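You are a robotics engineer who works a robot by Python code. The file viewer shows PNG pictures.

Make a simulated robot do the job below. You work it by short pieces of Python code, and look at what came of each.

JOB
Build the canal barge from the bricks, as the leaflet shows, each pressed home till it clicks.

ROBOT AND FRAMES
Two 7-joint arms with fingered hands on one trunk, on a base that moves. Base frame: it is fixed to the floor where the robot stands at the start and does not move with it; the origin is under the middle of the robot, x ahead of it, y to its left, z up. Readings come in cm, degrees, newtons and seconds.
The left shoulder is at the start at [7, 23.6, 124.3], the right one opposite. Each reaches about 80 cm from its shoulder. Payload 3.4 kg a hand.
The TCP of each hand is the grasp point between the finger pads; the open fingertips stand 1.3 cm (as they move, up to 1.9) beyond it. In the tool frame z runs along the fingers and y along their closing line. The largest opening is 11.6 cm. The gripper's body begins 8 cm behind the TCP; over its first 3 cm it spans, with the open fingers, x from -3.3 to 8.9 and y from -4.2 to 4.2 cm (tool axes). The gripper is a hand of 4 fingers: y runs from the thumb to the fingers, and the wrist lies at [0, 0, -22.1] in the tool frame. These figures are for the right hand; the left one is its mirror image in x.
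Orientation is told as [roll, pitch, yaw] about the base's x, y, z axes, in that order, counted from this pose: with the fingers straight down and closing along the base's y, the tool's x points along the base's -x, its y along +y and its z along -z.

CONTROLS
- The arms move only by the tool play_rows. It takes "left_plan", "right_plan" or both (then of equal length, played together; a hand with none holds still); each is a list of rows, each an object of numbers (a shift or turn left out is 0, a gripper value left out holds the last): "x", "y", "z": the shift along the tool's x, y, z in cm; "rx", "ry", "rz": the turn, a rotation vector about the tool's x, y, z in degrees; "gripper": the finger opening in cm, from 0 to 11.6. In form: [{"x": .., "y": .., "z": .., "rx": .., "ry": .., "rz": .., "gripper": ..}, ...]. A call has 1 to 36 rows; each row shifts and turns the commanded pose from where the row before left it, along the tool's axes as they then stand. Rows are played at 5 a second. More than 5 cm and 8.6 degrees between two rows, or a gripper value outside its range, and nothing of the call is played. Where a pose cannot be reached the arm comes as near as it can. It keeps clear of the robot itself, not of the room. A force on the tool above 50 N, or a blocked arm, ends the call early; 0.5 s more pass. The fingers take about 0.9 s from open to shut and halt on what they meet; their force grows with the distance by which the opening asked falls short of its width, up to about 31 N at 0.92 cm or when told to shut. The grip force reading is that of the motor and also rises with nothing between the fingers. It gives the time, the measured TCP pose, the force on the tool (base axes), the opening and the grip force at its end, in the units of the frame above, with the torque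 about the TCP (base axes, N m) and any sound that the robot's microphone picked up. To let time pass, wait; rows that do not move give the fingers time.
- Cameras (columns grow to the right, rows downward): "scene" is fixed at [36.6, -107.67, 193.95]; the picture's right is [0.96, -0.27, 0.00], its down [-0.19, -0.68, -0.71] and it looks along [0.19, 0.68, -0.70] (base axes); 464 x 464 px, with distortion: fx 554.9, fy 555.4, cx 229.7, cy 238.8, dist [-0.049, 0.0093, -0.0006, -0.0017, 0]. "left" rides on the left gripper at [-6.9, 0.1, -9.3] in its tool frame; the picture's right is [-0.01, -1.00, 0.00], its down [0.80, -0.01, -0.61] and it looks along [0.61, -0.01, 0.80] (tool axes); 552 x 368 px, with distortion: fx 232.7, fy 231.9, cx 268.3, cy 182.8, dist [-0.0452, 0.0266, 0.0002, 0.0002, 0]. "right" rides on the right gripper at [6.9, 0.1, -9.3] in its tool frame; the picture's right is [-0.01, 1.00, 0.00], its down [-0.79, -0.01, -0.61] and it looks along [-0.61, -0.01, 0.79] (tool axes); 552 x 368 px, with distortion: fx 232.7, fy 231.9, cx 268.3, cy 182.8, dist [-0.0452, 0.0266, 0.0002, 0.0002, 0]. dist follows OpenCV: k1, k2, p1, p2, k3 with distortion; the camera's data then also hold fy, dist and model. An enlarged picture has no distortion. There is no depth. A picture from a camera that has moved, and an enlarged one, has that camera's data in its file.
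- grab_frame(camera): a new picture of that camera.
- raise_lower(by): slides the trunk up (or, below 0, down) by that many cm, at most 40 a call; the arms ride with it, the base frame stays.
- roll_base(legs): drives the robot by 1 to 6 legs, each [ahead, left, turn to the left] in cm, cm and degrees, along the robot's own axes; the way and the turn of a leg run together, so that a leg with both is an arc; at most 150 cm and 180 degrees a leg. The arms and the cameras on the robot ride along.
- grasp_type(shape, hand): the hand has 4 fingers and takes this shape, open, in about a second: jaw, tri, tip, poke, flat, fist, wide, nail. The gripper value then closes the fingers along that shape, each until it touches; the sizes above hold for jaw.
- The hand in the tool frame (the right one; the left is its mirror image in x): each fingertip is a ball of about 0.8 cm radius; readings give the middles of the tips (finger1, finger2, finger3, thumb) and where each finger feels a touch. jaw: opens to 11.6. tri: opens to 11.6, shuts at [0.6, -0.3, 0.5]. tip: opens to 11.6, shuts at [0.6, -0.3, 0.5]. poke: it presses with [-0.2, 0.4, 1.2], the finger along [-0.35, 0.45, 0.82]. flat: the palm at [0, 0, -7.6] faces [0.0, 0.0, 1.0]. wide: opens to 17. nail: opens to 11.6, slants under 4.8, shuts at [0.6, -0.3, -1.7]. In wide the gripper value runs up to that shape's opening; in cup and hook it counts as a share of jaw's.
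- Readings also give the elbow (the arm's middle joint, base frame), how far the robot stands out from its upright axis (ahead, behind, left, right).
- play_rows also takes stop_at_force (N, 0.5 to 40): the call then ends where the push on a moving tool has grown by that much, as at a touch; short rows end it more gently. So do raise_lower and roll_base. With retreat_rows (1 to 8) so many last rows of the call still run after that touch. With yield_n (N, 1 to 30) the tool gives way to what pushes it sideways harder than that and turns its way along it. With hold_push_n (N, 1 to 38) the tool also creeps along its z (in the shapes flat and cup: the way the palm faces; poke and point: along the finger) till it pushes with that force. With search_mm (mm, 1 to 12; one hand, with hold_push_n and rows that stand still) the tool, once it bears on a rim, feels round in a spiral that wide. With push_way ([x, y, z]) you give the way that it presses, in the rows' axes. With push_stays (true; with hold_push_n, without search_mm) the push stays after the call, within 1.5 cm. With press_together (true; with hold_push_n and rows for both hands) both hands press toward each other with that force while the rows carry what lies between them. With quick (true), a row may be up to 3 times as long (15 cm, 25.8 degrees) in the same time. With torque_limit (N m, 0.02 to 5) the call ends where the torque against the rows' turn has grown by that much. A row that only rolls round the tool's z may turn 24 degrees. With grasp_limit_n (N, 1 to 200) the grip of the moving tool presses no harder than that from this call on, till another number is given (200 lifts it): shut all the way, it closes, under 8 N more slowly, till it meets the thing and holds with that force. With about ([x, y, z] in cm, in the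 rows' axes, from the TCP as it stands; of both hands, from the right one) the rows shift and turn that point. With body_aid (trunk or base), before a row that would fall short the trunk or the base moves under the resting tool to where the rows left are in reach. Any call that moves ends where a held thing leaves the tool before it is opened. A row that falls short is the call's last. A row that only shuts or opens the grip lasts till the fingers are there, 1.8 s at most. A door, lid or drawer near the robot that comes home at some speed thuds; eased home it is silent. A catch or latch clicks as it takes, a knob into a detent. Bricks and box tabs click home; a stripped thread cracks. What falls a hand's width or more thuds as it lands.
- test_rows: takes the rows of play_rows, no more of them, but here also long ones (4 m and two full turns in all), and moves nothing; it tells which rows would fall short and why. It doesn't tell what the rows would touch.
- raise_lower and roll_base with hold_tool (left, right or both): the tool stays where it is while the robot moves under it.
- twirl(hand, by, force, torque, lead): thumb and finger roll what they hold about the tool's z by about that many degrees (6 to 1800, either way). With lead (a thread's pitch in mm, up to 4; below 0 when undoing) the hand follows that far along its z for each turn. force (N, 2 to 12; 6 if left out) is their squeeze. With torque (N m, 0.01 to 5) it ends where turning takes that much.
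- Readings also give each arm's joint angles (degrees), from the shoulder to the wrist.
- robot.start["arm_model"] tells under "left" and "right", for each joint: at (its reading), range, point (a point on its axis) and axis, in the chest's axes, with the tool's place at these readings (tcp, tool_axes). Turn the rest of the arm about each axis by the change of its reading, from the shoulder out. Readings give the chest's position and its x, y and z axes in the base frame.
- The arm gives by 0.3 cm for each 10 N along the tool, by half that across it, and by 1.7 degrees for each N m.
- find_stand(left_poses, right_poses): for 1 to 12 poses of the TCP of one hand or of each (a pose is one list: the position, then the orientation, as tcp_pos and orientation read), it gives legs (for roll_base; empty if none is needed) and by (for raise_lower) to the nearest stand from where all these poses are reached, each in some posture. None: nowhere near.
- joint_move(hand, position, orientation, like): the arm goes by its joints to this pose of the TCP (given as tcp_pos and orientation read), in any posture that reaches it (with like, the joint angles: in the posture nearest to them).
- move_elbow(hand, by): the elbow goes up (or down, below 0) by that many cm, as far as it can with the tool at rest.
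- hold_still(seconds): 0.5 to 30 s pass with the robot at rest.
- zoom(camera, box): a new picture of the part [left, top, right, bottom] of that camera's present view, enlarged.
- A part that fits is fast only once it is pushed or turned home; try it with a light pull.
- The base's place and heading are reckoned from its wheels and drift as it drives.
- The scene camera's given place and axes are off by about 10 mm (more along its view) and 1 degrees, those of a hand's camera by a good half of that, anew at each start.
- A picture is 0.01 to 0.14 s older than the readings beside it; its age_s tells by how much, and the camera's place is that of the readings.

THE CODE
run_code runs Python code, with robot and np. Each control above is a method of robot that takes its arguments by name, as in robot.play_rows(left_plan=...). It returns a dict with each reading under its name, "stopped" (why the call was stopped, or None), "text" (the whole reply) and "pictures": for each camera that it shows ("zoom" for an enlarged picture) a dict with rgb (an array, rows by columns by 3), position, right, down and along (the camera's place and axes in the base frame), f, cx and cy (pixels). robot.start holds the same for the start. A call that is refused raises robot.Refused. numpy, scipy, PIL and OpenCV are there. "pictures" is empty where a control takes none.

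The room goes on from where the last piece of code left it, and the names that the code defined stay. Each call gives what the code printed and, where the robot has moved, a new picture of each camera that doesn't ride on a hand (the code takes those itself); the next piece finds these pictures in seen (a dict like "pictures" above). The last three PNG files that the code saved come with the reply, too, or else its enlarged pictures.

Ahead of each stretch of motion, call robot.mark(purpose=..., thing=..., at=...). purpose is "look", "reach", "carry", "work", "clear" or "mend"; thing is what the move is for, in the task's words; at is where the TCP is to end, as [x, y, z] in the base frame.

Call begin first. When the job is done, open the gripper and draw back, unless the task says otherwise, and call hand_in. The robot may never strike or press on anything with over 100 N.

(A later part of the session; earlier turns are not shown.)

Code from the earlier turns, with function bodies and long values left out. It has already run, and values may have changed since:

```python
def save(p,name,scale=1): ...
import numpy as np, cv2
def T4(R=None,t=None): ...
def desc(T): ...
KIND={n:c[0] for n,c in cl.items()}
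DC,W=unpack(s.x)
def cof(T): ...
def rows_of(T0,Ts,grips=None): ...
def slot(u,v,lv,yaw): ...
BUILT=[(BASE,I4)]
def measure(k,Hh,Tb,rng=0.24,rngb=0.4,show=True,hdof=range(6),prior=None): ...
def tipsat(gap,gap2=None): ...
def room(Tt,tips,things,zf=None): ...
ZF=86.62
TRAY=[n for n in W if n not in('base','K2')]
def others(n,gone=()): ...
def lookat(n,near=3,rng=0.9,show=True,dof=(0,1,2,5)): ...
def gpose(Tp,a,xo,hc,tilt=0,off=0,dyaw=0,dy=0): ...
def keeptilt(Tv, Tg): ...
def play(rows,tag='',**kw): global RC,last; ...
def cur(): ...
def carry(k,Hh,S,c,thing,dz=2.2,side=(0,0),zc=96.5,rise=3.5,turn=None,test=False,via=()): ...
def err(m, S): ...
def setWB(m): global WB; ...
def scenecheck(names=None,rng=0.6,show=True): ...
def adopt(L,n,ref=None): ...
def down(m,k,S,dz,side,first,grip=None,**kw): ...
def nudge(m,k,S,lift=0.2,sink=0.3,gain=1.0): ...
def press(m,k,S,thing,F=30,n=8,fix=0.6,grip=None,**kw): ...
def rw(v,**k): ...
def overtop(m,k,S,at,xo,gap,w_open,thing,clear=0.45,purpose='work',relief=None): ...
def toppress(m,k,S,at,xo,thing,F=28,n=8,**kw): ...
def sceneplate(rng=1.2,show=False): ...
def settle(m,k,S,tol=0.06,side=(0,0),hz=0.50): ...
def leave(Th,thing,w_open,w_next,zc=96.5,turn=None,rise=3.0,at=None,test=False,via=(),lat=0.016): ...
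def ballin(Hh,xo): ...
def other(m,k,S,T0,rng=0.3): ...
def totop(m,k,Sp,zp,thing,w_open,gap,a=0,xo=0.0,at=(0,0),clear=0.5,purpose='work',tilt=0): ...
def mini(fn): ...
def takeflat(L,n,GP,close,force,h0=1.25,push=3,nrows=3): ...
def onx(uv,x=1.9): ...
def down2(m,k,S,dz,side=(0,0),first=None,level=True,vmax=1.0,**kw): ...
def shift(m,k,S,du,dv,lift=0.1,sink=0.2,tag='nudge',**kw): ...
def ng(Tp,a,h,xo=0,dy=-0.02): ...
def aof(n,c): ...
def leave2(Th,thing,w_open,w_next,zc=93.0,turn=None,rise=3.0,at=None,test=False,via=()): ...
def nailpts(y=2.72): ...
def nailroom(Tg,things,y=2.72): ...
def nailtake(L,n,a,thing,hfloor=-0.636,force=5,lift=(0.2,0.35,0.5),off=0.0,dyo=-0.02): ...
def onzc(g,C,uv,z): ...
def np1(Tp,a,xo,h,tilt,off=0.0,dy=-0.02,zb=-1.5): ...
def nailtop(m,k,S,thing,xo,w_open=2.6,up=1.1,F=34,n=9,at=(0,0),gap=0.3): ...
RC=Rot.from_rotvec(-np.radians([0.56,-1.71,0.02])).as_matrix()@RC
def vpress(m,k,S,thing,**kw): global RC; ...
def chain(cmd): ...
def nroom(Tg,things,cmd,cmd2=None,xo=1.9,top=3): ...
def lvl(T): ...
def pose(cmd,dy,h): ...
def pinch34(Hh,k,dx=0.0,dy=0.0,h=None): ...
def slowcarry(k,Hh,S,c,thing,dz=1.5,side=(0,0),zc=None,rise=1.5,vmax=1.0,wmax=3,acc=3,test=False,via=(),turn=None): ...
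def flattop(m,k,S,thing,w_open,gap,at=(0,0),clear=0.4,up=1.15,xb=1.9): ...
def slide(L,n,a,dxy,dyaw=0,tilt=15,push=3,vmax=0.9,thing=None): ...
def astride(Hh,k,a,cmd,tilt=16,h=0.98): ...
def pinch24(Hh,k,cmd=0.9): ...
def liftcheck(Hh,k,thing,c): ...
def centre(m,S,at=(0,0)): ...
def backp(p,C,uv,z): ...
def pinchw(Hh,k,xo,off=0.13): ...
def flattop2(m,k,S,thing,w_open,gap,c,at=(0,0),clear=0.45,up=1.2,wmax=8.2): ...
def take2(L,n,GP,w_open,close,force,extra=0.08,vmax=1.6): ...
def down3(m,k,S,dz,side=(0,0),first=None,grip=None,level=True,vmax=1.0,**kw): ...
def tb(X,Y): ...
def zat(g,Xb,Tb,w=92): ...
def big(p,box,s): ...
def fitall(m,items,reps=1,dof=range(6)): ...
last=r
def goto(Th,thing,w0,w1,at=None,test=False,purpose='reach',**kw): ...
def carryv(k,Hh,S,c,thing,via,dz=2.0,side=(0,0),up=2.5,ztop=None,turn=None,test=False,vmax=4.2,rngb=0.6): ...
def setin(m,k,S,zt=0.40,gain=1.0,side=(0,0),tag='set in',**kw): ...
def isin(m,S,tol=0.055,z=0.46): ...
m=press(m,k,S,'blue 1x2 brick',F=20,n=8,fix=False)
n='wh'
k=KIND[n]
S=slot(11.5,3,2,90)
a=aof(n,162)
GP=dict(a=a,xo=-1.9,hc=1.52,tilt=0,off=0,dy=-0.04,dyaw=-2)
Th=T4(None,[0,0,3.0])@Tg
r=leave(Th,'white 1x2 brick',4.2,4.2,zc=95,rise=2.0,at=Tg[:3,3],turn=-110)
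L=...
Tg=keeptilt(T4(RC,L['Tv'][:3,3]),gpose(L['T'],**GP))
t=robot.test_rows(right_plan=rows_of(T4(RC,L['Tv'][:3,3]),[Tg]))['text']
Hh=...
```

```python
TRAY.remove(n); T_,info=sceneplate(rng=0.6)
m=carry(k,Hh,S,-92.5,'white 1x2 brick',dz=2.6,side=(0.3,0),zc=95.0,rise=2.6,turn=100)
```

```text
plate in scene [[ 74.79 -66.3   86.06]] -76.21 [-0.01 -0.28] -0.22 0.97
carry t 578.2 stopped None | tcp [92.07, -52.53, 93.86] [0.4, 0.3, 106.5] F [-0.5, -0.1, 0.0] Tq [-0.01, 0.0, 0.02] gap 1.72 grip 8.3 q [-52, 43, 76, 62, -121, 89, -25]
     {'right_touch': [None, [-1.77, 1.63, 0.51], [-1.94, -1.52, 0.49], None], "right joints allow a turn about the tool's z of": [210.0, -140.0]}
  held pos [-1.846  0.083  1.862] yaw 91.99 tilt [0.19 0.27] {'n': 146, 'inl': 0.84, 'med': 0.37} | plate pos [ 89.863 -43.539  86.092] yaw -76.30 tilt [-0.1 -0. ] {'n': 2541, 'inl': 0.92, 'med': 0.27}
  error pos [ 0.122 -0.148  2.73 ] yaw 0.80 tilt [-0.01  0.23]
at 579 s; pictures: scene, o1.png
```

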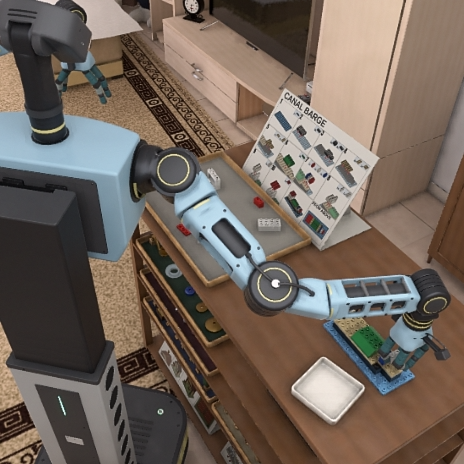

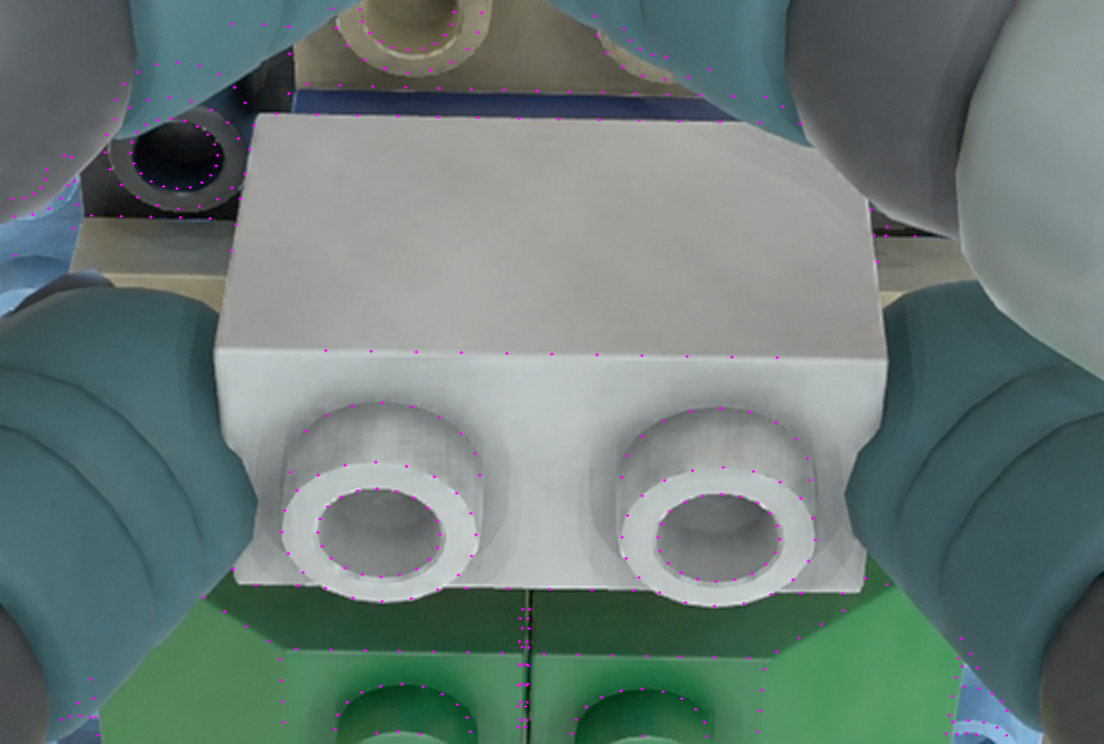

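```python
m=down3(m,k,S,0.66,side=(0.15,0),first=(2.1,(0.28,0)),grip=0.0,grasp_limit_n=15,vmax=0.9); print(ballin(m['Hh'],-1.9))
```

```text
lower t 582.5 stopped None | tcp [92.39, -52.23, 91.63] [0.2, 0.3, 106.0] F [-1.6, -0.3, 0.9] Tq [0.02, -0.01, 0.01] gap 1.8 grip 14.5 q [-50, 44, 73, 59, -122, 86, -25]
     {'right_touch': [None, [-1.82, 1.58, 0.48], [-1.88, -1.56, 0.48], None], "right joints allow a turn about the tool's z of": [210.0, -140.0]}
  held pos [-1.836  0.081  1.831] yaw 91.68 tilt [0.26 0.11] {'n': 132, 'inl': 0.88, 'med': 0.34} | plate pos [ 89.767 -43.527  86.065] yaw -76.21 tilt [-0.13 -0.08] {'n': 2253, 'inl': 0.94, 'med': 0.23}
  error pos [0.141 0.226 0.582] yaw 0.49 tilt [0.09 0.15] tips [[1.91, 0.45, -0.06], [-1.92, 2.06, 0.45], [-1.91, -1.99, 0.52], [1.92, -0.73, 0.14]]
[-0.05 -0.11  1.3 ]
at 584 s; pictures: scene, o1.png
```

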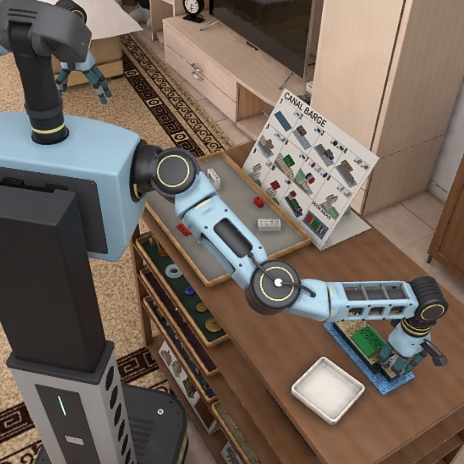

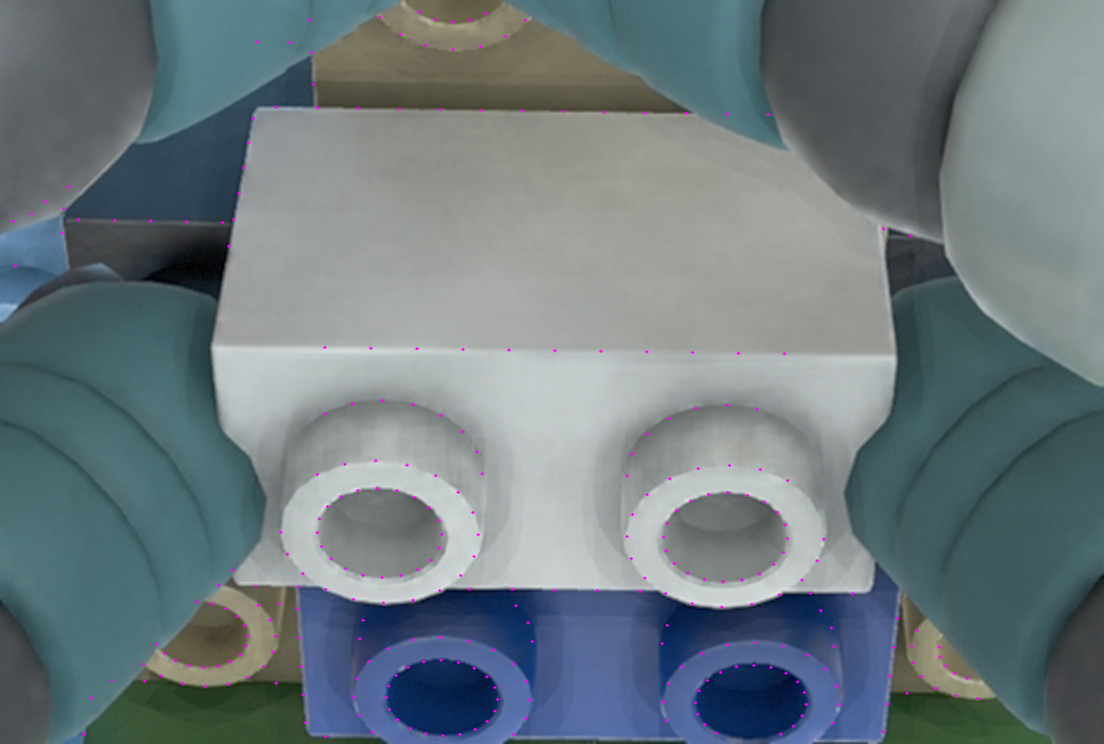

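```python
def seat(m,k,S,side=(0.03,0),tol=0.055,n=3):
    for i in range(n):
        E=err(m,S); e=max(abs(E[0,3]-side[0]),abs(E[1,3]-side[1]))
        if not m['ok']: print('POOR FIT'); return m,False
        if e<tol and E[2,3]<0.45: return m,True
        if E[2,3]<0.49:
            m=shift(m,k,S,(side[0]-E[0,3])*0.9,(side[1]-E[1,3])*0.9,lift=0.1,sink=0.17)
        else: m=setin(m,k,S,0.53 if e>0.13 else 0.38,side=side)
    E=err(m,S); return m,(max(abs(E[0,3]-side[0]),abs(E[1,3]-side[1]))<tol and E[2,3]<0.45)
m,ok=seat(m,k,S,n=2)
if ok: m=press(m,k,S,'white 1x2 brick',F=21,n=8,fix=False); print(m['click'],ballin(m['Hh'],-1.9))
```

```text
set in t 587.2 stopped None | tcp [92.15, -52.38, 91.64] [0.2, 0.2, 105.5] F [0.6, -0.2, -0.9] Tq [-0.02, 0.03, 0.0] gap 1.8 grip 15.0 q [-50, 43, 73, 59, -122, 86, -24]
     {'right_touch': [None, [-1.83, 1.55, 0.53], [-1.95, -1.52, 0.54], None], "right joints allow a turn about the tool's z of": [210.0, -140.0]}
  held pos [-1.839  0.083  1.834] yaw 91.62 tilt [0.3  0.09] {'n': 131, 'inl': 0.88, 'med': 0.4} | plate pos [ 89.762 -43.402  86.088] yaw -76.06 tilt [-0.07  0.03] {'n': 2241, 'inl': 0.95, 'med': 0.23}
  error pos [0.024 0.056 0.489] yaw -0.03 tilt [0.19 0.17]
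nudge t 591.3 stopped None | tcp [92.0, -52.32, 91.46] [0.2, 0.2, 105.4] F [0.1, -0.1, 0.5] Tq [0.0, 0.0, 0.01] gap 1.8 grip 14.8 q [-50, 43, 73, 60, -121, 86, -24]
     {'right_touch': [None, [-1.79, 1.6, 0.45], [-1.9, -1.51, 0.56], None], "right joints allow a turn about the tool's z of": [210.0, -140.0]}
  held pos [-1.842  0.075  1.833] yaw 91.79 tilt [0.25 0.35] {'n': 130, 'inl': 0.88, 'med': 0.38} | plate pos [ 89.81  -43.588  86.073] yaw -76.11 tilt [-0.09 -0.05] {'n': 2227, 'inl': 0.94, 'med': 0.24}
  error pos [ 0.042 -0.127  0.486] yaw -0.23 tilt [ 0.15 -0.11]
at 593 s; pictures: scene, o1.png
```

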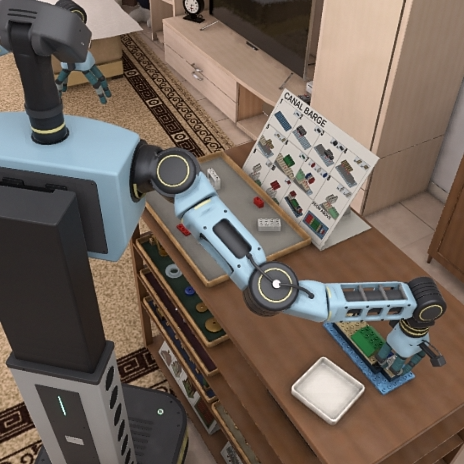

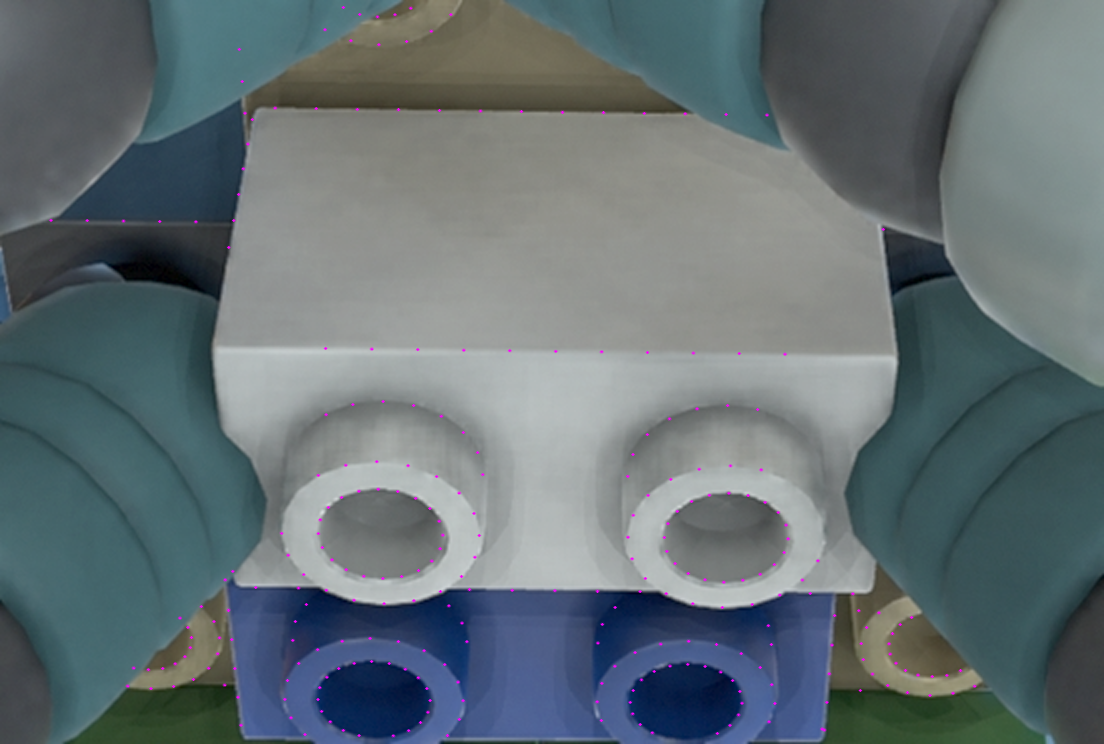

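```python
Rv=m['Tv'][:3,:3].T; d=Rv@m['Tb'][:3,:3]@np.array([-0.01,0.11,0]); u=Rv@np.array([0,0,1.])
r=play([rw(d*0.6),rw(d*0.4-u*0.04),rw(-u*0.07),rw(-u*0.04)],'set in'); m=measure(k,m['Hh'],m['Tb']); E=err(m,S); print('  error',desc(E))
if isin(m,S,0.065,0.45): m=press(m,k,S,'white 1x2 brick',F=21,n=8,fix=False); print(m['click'],ballin(m['Hh'],-1.9))
```

```text
set in t 595.4 stopped None | tcp [92.19, -52.21, 91.5] [0.2, 0.2, 105.5] F [-0.7, -0.8, -0.1] Tq [0.03, 0.01, 0.02] gap 1.8 grip 15.1 q [-50, 43, 73, 59, -121, 86, -24]
     {'right_touch': [None, [-1.82, 1.61, 0.55], [-1.9, -1.45, 0.47], None], "right joints allow a turn about the tool's z of": [210.0, -140.0]}
  held pos [-1.832  0.089  1.824] yaw 91.59 tilt [-0.16  0.08] {'n': 130, 'inl': 0.88, 'med': 0.33} | plate pos [ 89.887 -43.465  86.04 ] yaw -75.97 tilt [-0.11  0.  ] {'n': 2223, 'inl': 0.95, 'med': 0.23}
  error pos [ 0.047 -0.008  0.405] yaw -0.07 tilt [-0.24  0.17]
press t 598.8 stopped None | tcp [92.27, -52.28, 90.84] [-0.1, -0.3, 105.7] F [-0.8, -0.3, 20.0] Tq [0.33, 0.16, 0.04] gap 1.91 grip 14.9 q [-48, 44, 72, 55, -121, 84, -26]
     {'right_mean force': [0.12, -1.5, 13.92], 'right_touch': [None, [-1.81, 1.6, 0.43], [-1.88, -1.6, 0.38], None], "right joints allow a turn about the tool's z of": [210.0, -140.0], 'heard': 'click'}
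  held pos [-1.825  0.095  1.577] yaw 91.71 tilt [-0.46 -0.06] {'n': 136, 'inl': 0.88, 'med': 0.37} | plate pos [ 89.845 -43.493  85.998] yaw -75.97 tilt [-0.12 -0.  ] {'n': 2178, 'inl': 0.92, 'med': 0.24}
  error pos [ 0.052 -0.008  0.07 ] yaw -0.10 tilt [-0.12  0.13] tips [[1.91, 0.45, -0.06], [-1.89, 2.06, 0.38], [-1.9, -1.99, 0.46], [1.92, -0.73, 0.14]]
True [-0.06 -0.09  1.12]
at 600 s; pictures: scene, o1.png
```

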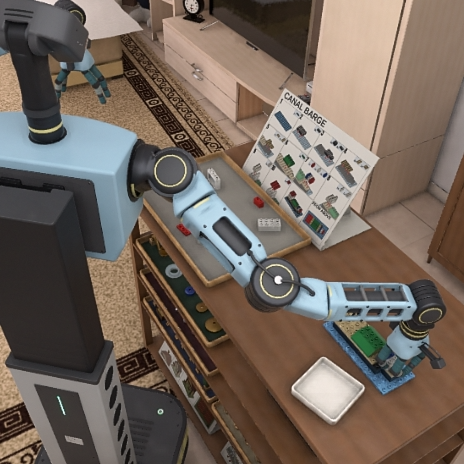

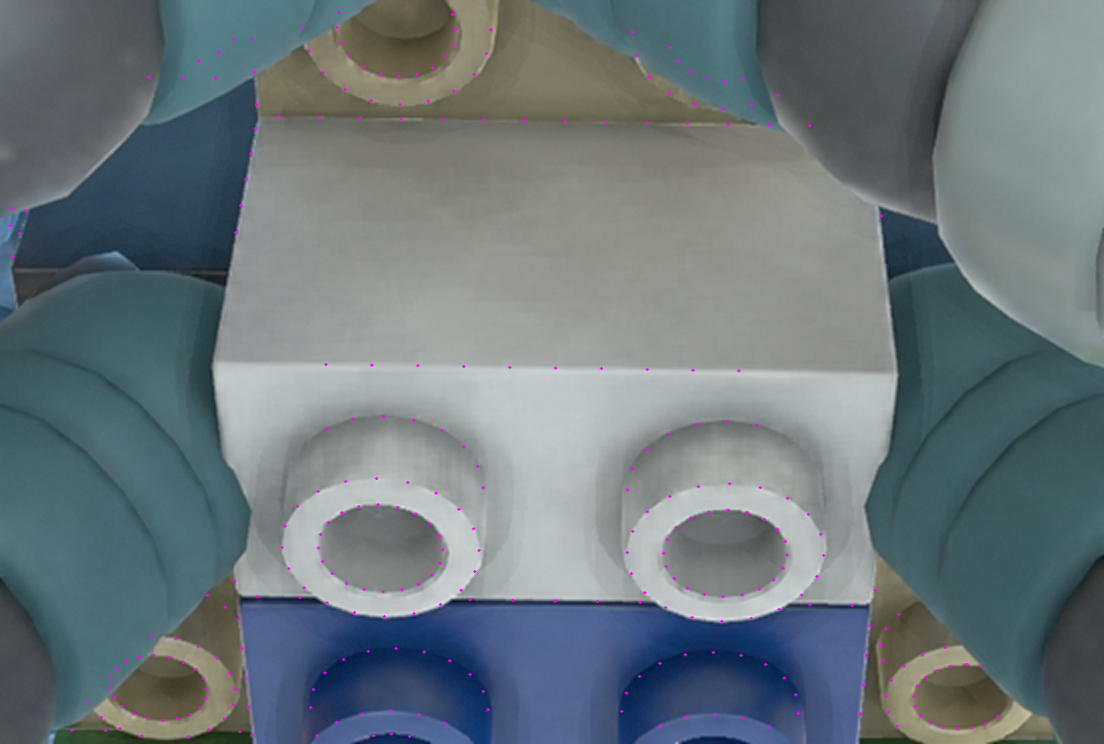

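```python
BUILT.append((k,S)); setWB(m)
n='re'; k=KIND[n]; S=slot(12.5,3,2,90); a=aof(n,180)
GP=dict(a=a,xo=-1.9,hc=1.55,tilt=0,off=0.05,dy=-0.04); Tg=gpose(W[n],**GP); Th=T4(None,[0.4,0.3,3.0])@Tg
print(cof(Tg),room(Tg,tipsat(4.2),others(n),ZF))
r=leave(Th,'red 1x2 brick',4.2,4.2,zc=95,rise=2.0,at=Tg[:3,3],turn=-90)
if r is None: L=lookat(n); save(L['g'],'h.png',1.5); print(last['right_elbow'],last['right_fingertips'])
```

```text
-179.01240071180533 [(2.22, 'rim'), (2.65, 'Wb')]
to red 1x2 brick t 608.1 stopped None | tcp [79.95, 12.75, 91.41] [0.0, -0.1, 16.5] F [0.8, 0.1, -0.4] Tq [-0.01, -0.01, -0.04] gap 4.17 grip 0.0 q [34, 32, -24, 74, -141, 97, 147]
     {"right joints allow a turn about the tool's z of": [40.0, -330.0]}
   re in tool pos [-1.668  0.241  4.955] yaw 89.63 tilt [-0.24  0.02] moved [ 0.1   0.42 -0.22] 0.33 {'n': 180, 'inl': 0.79, 'med': 0.48}
[68.65, -14.75, 112.15] [[1.84, 2.87, 0.4], [-1.9, 2.89, 0.5], [-1.88, -2.99, 0.55], [1.92, -2.89, 0.44]]
at 608 s; pictures: scene, o1.png, h.png
```

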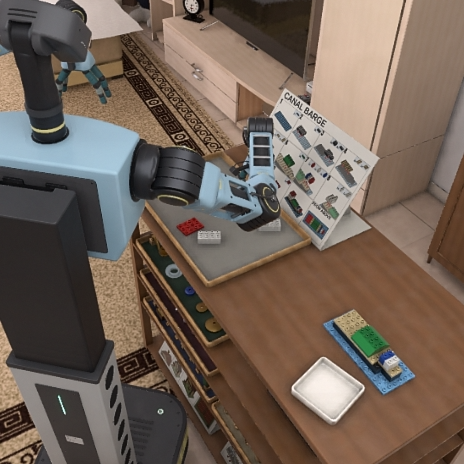

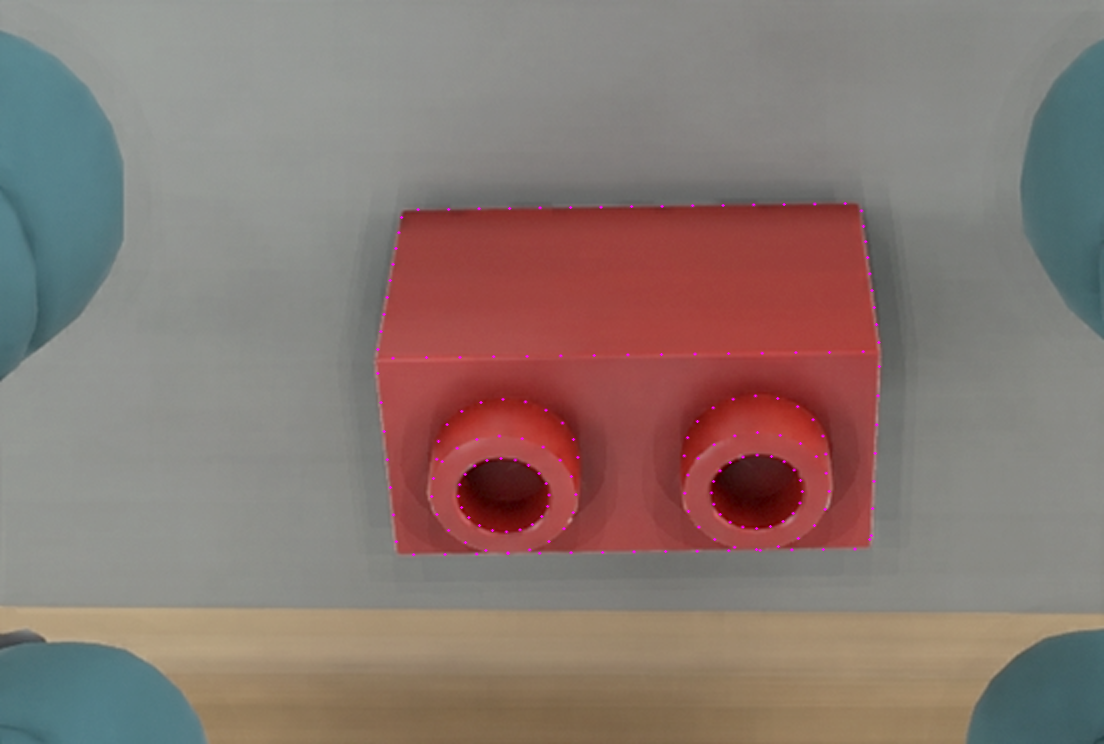

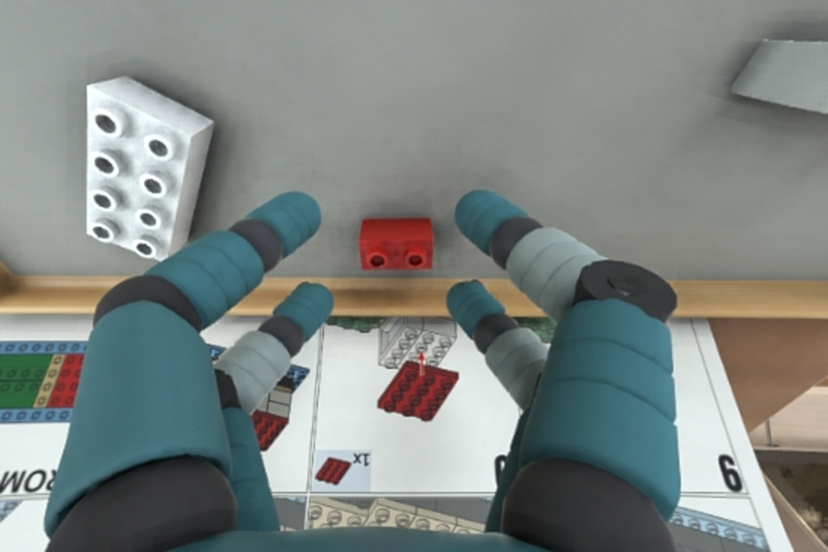

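```python
Hh=take2(L,n,GP,None,1.0,8,extra=0.0,vmax=1.4); b=ballin(Hh,-1.9)
if last['right_grip_force']>6 and abs(b[1])<0.25 and 1.15<b[2]<1.65:
    TRAY.remove(n); T_,info=sceneplate(rng=0.6)
    m=carry(k,Hh,S,-92.5,'red 1x2 brick',dz=2.6,side=(0.4,0),zc=95.0,rise=2.6,turn=90)
```

```text
take re t 614.4 stopped None | tcp [79.51, 12.82, 88.55] [0.0, 0.0, 16.9] F [-0.7, -0.1, 0.3] Tq [-0.02, -0.01, -0.02] gap 2.34 grip 7.8 q [34, 31, -25, 69, -142, 93, 146]
     {'right_touch': [None, [-1.93, 1.51, 0.45], [-1.87, -1.59, 0.39], None], "right joints allow a turn about the tool's z of": [40.0, -330.0]}
  held pos [-1.869 -0.014  1.804] yaw 90.16 tilt [ 0.09 -0.14] {'n': 155, 'inl': 0.77, 'med': 0.39} tips [[1.87, 0.99, 0.13], [-1.88, 2.17, 0.43], [-1.94, -2.2, 0.37], [1.9, -1.32, 0.24]]
  ball [ 0.   -0.07  1.36]
  plate in scene [[ 74.88 -66.25  86.03]] -76.02 [ 0.05 -0.27] -0.04 0.97
carry t 623.9 stopped None | tcp [92.43, -54.33, 93.71] [-0.2, -0.1, 104.0] F [-0.5, 0.9, -0.3] Tq [-0.01, 0.0, 0.01] gap 2.34 grip 7.8 q [-51, 45, 78, 55, -122, 88, -27]
     {'right_touch': [None, [-1.85, 1.53, 0.36], [-2.0, -1.74, 0.4], None], "right joints allow a turn about the tool's z of": [210.0, -140.0]}
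  held pos [-1.879 -0.03   1.81 ] yaw 90.12 tilt [ 0.23 -0.24] {'n': 154, 'inl': 0.82, 'med': 0.29} | plate pos [ 89.806 -43.52   86.072] yaw -75.94 tilt [-0.14  0.01] {'n': 2330, 'inl': 0.93, 'med': 0.22}
  error pos [ 0.466 -0.058  2.575] yaw -0.08 tilt [0.41 0.2 ]
at 625 s; pictures: scene, h.png, o1.png
```

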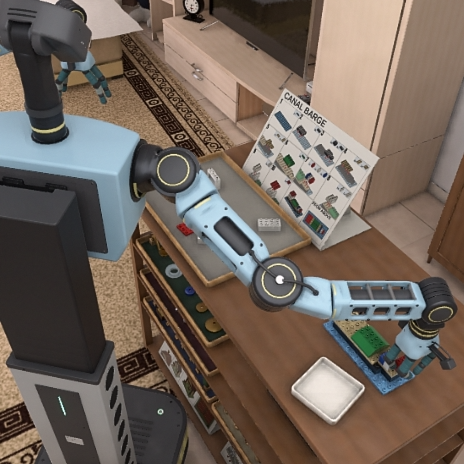

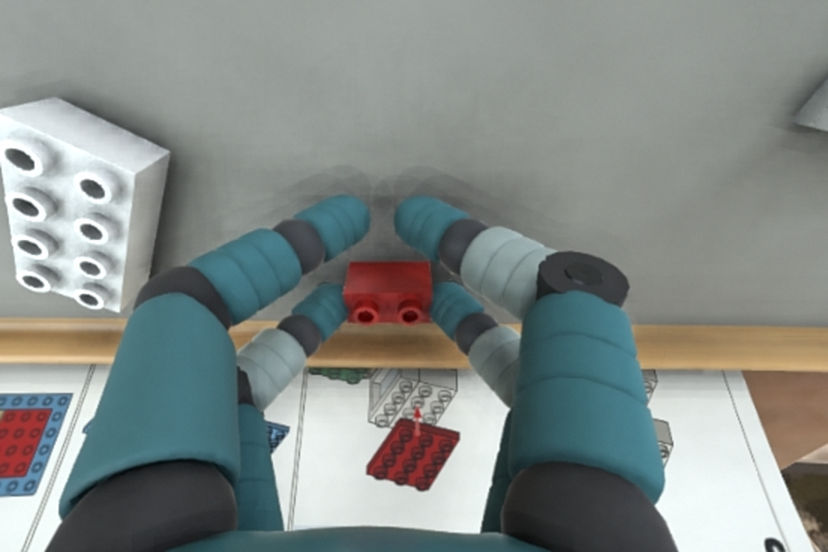

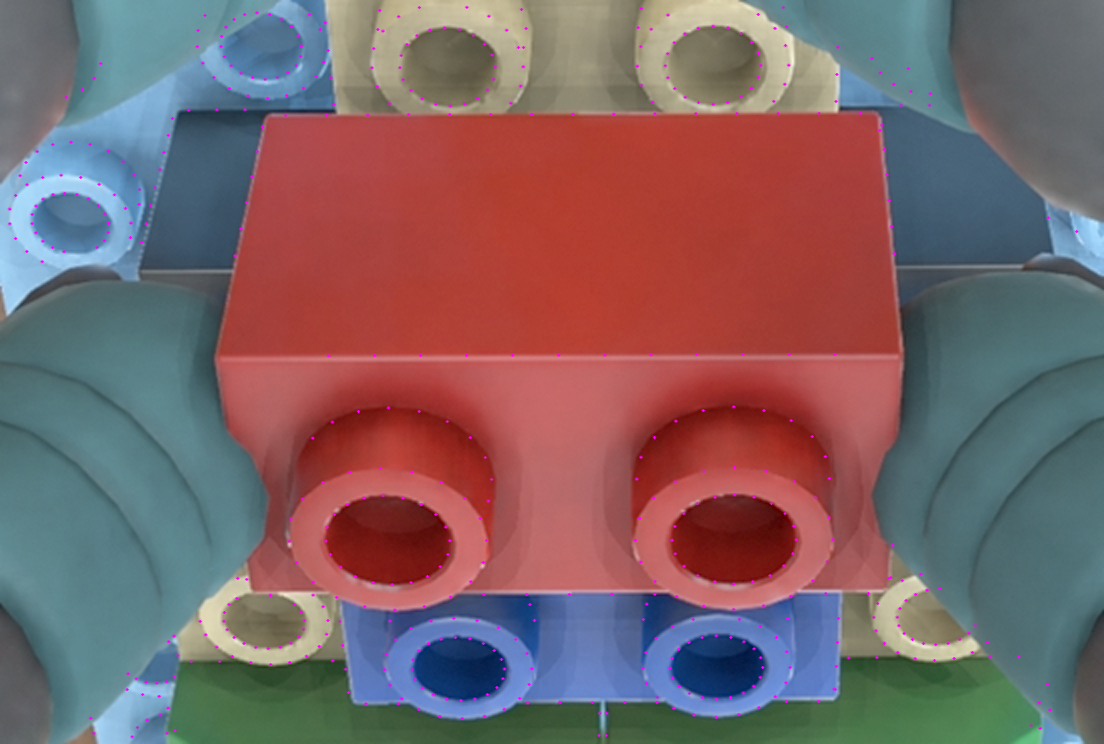

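```python
m=down3(m,k,S,0.68,side=(0.14,-0.05),first=(2.0,(0.3,-0.03)),grip=0.0,grasp_limit_n=15,vmax=0.9); print(ballin(m['Hh'],-1.9))
```

```text
lower t 628.3 stopped None | tcp [92.23, -54.07, 91.8] [-0.2, 0.5, 103.9] F [0.1, 0.5, -0.4] Tq [-0.02, -0.01, 0.01] gap 2.17 grip 15.5 q [-49, 44, 75, 55, -122, 85, -26]
     {'right_touch': [None, [-1.83, 1.47, 0.32], [-1.92, -1.76, 0.44], None], "right joints allow a turn about the tool's z of": [210.0, -140.0]}
  held pos [-1.864 -0.03   1.776] yaw 89.69 tilt [ 0.12 -0.92] {'n': 137, 'inl': 0.8, 'med': 0.46} | plate pos [ 89.922 -43.435  86.04 ] yaw -75.99 tilt [0.01 0.05] {'n': 2344, 'inl': 0.93, 'med': 0.24}
  error pos [ 0.104 -0.096  0.71 ] yaw 0.35 tilt [-0.28  0.74] tips [[1.84, 0.42, -0.15], [-1.92, 2.0, 0.35], [-1.94, -2.2, 0.37], [1.85, -0.85, 0.04]]
[-0.05 -0.09  1.38]
at 630 s; pictures: scene, o1.png
```

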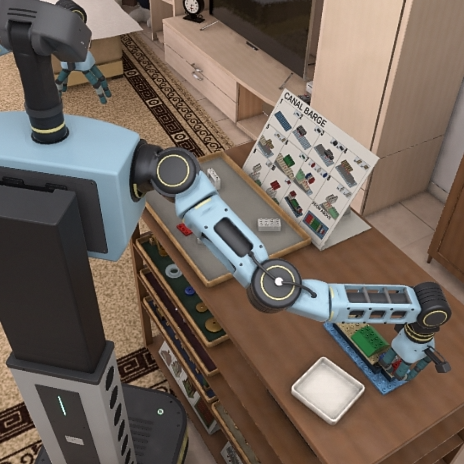

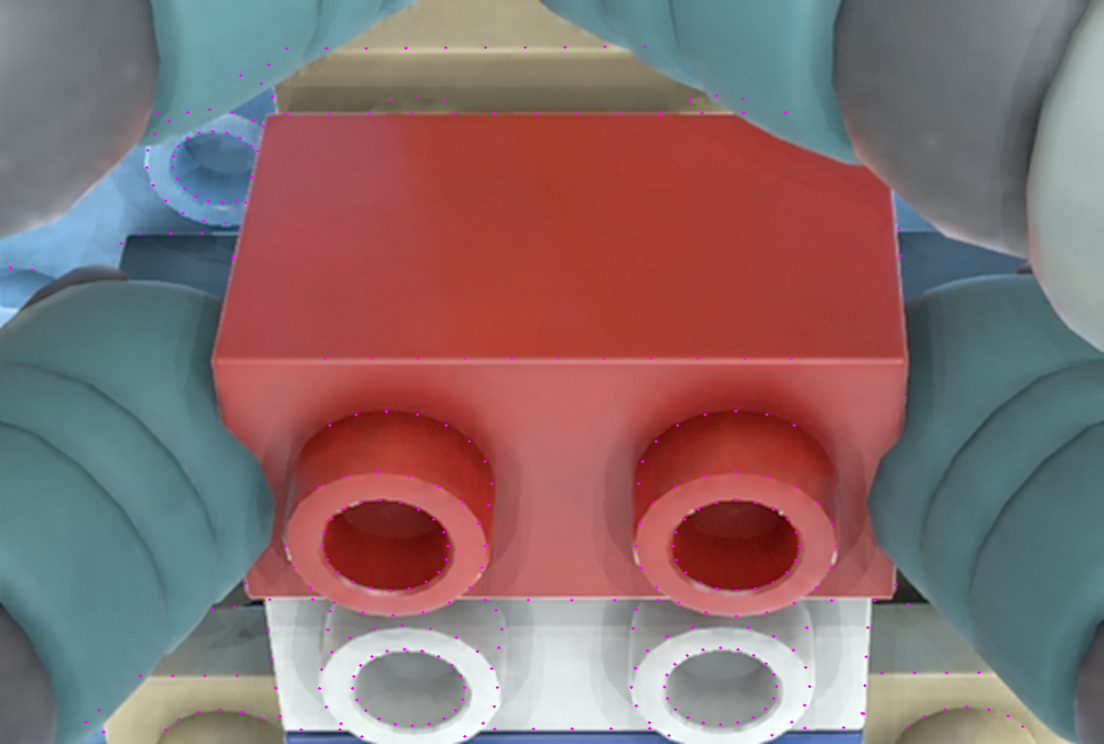

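```python
m=setin(m,k,S,0.39,side=(0.04,0))
if isin(m,S,0.07,0.45): m=press(m,k,S,'red 1x2 brick',F=21,n=8,fix=False); print(m['click'],ballin(m['Hh'],-1.9))
```

```text
set in t 632.8 stopped None | tcp [92.35, -53.81, 91.53] [-0.2, 0.5, 103.9] F [0.4, -0.8, -0.1] Tq [0.01, -0.03, 0.01] gap 2.17 grip 14.6 q [-49, 44, 74, 55, -122, 85, -26]
     {'right_touch': [None, [-1.95, 1.49, 0.4], [-1.87, -1.7, 0.43], None], "right joints allow a turn about the tool's z of": [210.0, -140.0]}
  held pos [-1.82  -0.026  1.773] yaw 89.71 tilt [-1.29 -0.94] {'n': 138, 'inl': 0.82, 'med': 0.43} | plate pos [ 89.927 -43.495  86.193] yaw -76.02 tilt [-0.07  0.09] {'n': 2317, 'inl': 0.94, 'med': 0.25}
  error pos [ 0.078 -0.023  0.414] yaw 0.25 tilt [-1.67  0.76]
at 634 s; pictures: scene, o1.png
```

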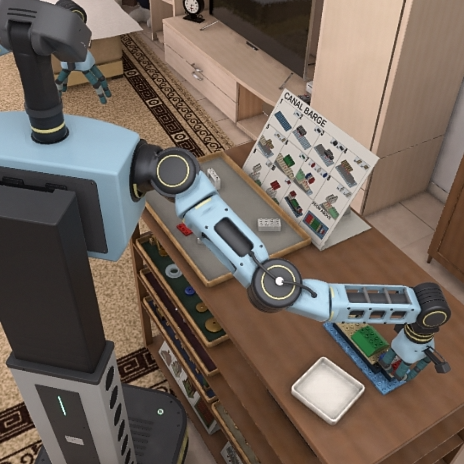

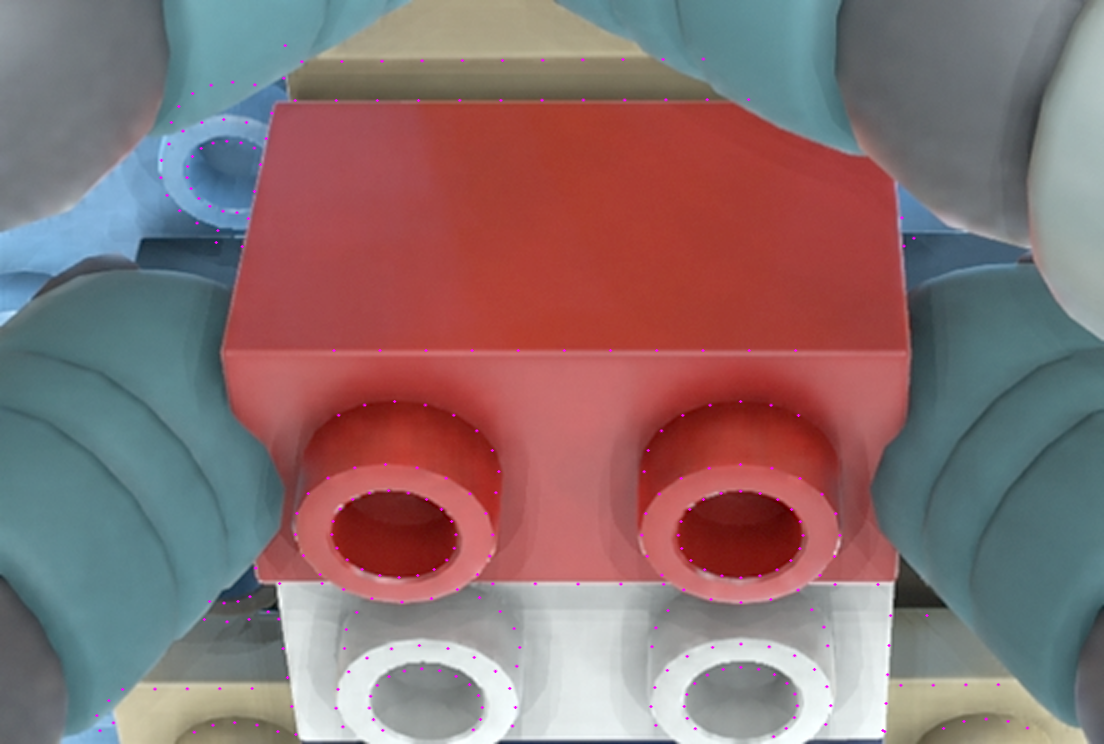

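```python
m=press(m,k,S,'red 1x2 brick',F=21,n=8,fix=False); print(m['click'],ballin(m['Hh'],-1.9))
```

```text
press t 636.1 stopped None | tcp [92.38, -53.87, 90.82] [-0.7, 0.0, 104.1] F [0.0, -2.6, 19.7] Tq [0.31, 0.04, 0.03] gap 2.28 grip 14.8 q [-48, 46, 73, 51, -122, 83, -28]
     {'right_mean force': [0.22, -2.0, 13.94], 'right_touch': [None, [-1.88, 1.49, 0.38], [-1.91, -1.8, 0.44], None], "right joints allow a turn about the tool's z of": [210.0, -140.0], 'heard': 'click'}
  held pos [-1.862 -0.077  1.489] yaw 90.07 tilt [ 0.3  -0.51] {'n': 144, 'inl': 0.86, 'med': 0.32} | plate pos [ 89.87  -43.426  86.085] yaw -75.94 tilt [-0.1   0.01] {'n': 2281, 'inl': 0.94, 'med': 0.24}
  error pos [ 0.018 -0.004  0.03 ] yaw -0.04 tilt [0.37 0.1 ] tips [[1.84, 0.42, -0.15], [-1.88, 1.96, 0.33], [-1.94, -2.2, 0.37], [1.85, -0.85, 0.04]]
True [-0.03 -0.08  1.1 ]
at 637 s; pictures: scene, o1.png
```

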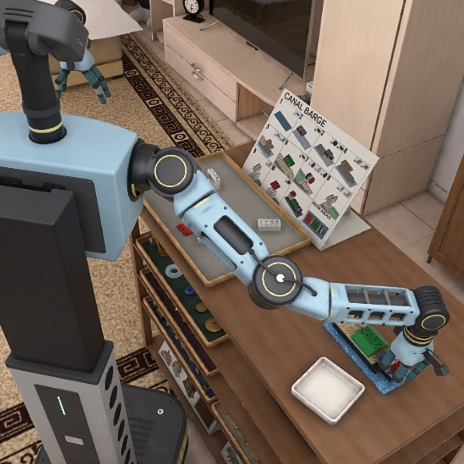

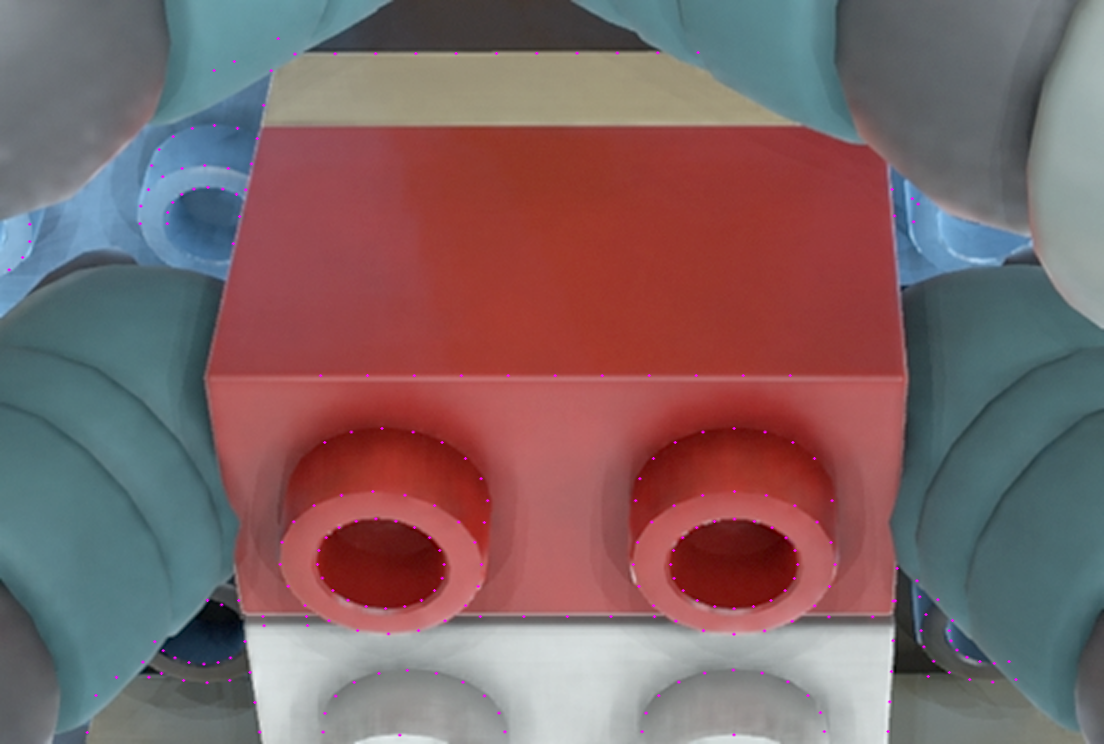

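```python
BUILT.append((k,S)); setWB(m)
n='Wb'; k=KIND[n]; S=slot(2,3,2,90); a=aof(n,-30)
GP=dict(a=a,xo=0,hc=1.42,tilt=0,off=0,dy=-0.04); Tg=gpose(W[n],**GP); Th=T4(None,[0,0,3.0])@Tg
print(cof(Tg),room(Tg,tipsat(4.3),others(n),ZF))
r=leave(Th,'white 2x4 brick',4.3,4.3,zc=95,rise=2.0,at=Tg[:3,3],turn=60)
if r is None: L=lookat(n); save(L['g'],'h.png',1.5); print(last['right_elbow'],last['right_fingertips'])
```

```text
-29.67874862843061 [(1.98, 'rim'), (11.18, 'Wa')]
to white 2x4 brick t 645.0 stopped None | tcp [81.12, 2.62, 91.27] [0.1, 0.2, 165.8] F [0.0, 0.4, 0.3] Tq [-0.01, 0.0, 0.02] gap 4.33 grip 0.0 q [15, 50, -18, 93, -128, 94, 1]
     {"right joints allow a turn about the tool's z of": [190.0, -180.0]}
   Wb in tool pos [-0.214 -0.137  4.655] yaw -0.06 tilt [0.18 0.17] moved [-0.07  0.24 -0.11] -0.04 {'n': 533, 'inl': 0.97, 'med': 0.3}
[71.51, -25.3, 113.45] [[1.93, 2.98, 0.46], [-1.89, 2.87, 0.51], [-1.93, -2.91, 0.53], [1.88, -2.94, 0.39]]
at 645 s; pictures: scene, o1.png, h.png
```

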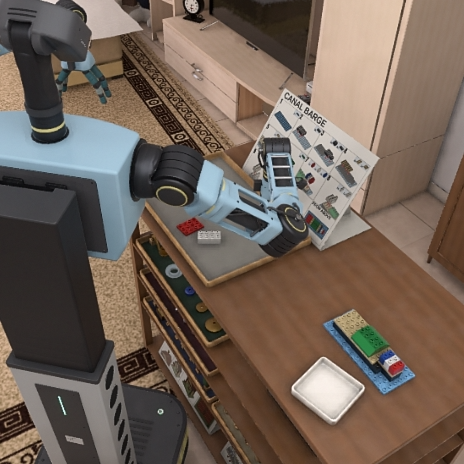

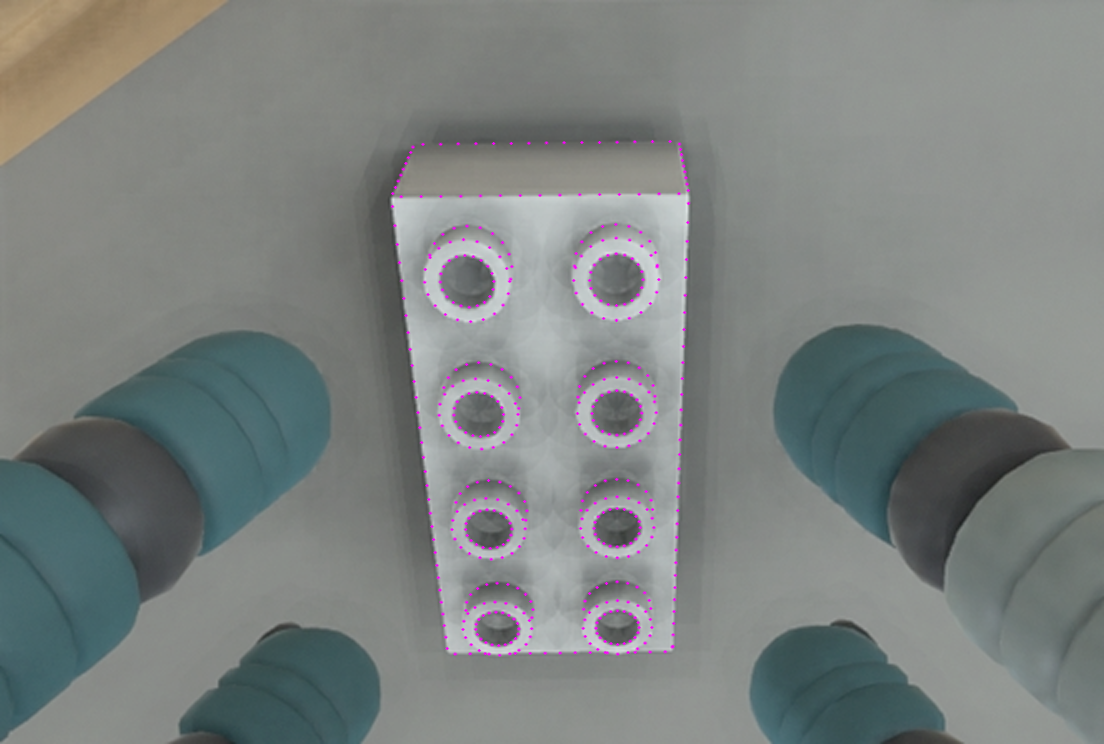

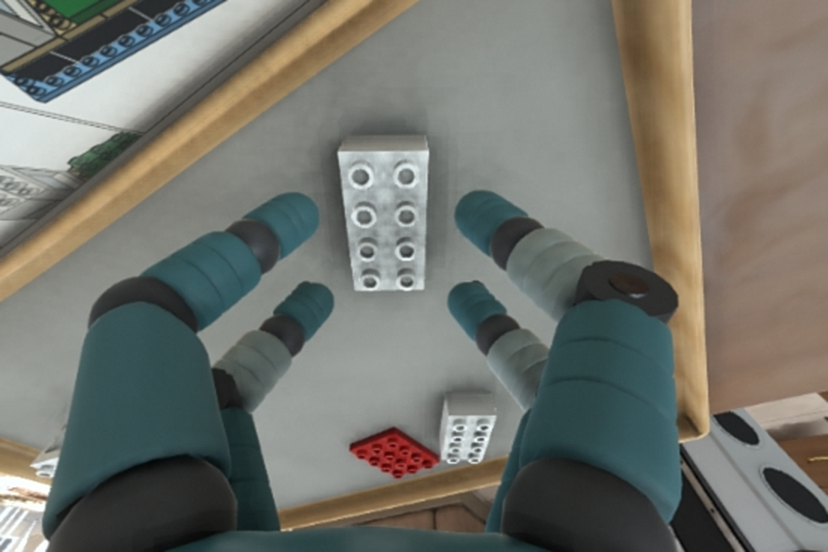

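```python
Hh=take2(L,n,GP,None,2.0,10,extra=0.0,vmax=1.4); b=ballin(Hh,0)
if last['right_grip_force']>6 and abs(b[0])<0.3 and 1.1<b[2]<1.6:
    TRAY.remove(n); T_,info=sceneplate(rng=0.6)
    m=carry(k,Hh,S,-1.5,'white 2x4 brick',dz=1.8,side=(-0.1,0),zc=93.6,rise=2.0)
```

```text
take Wb t 647.0 stopped None | tcp [80.81, 2.79, 88.48] [0.1, 0.2, 165.8] F [-0.6, 0.2, 0.9] Tq [0.03, 0.01, -0.01] gap 2.86 grip 9.7 q [14, 48, -18, 90, -131, 91, 0]
     {'right_touch': [[1.86, 1.48, 0.31], [-1.88, 1.63, 0.42], [-1.72, -1.54, 0.45], [1.95, -1.61, 0.45]], "right joints allow a turn about the tool's z of": [190.0, -180.0]}
  held pos [-0.012  0.044  1.917] yaw -0.26 tilt [-0.01  0.21] {'n': 491, 'inl': 0.94, 'med': 0.32} tips [[1.91, 2.26, 0.43], [-1.95, 2.21, 0.37], [-1.9, -2.25, 0.46], [1.86, -2.15, 0.35]]
  ball [-0.03  0.03  1.47]
  plate in scene [[ 74.92 -66.24  86.06]] -75.8 [ 0.05 -0.32] 0.16 0.97
carry t 650.8 stopped None | tcp [87.8, -35.4, 93.08] [0.0, 0.0, -166.4] F [0.0, -0.2, 0.3] Tq [-0.03, -0.02, 0.0] gap 3.0 grip 9.4 q [-52, 35, 62, 99, -121, 91, -79]
     {'right_touch': [[1.92, 1.7, 0.37], [-1.89, 1.63, 0.49], [-1.94, -1.57, 0.43], [1.92, -1.66, 0.42]], "right joints allow a turn about the tool's z of": [280.0, -90.0]}
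  held pos [1.000e-03 2.900e-02 1.848e+00] yaw -0.47 tilt [-0.28  0.81] {'n': 469, 'inl': 0.92, 'med': 0.28} | plate pos [ 89.824 -43.882  86.049] yaw -75.77 tilt [ 0.08 -0.05] {'n': 2706, 'inl': 0.94, 'med': 0.32}
  error pos [-0.52   0.095  1.859] yaw -0.10 tilt [ 0.52 -0.23]
at 651 s; pictures: scene, h.png, o1.png
```

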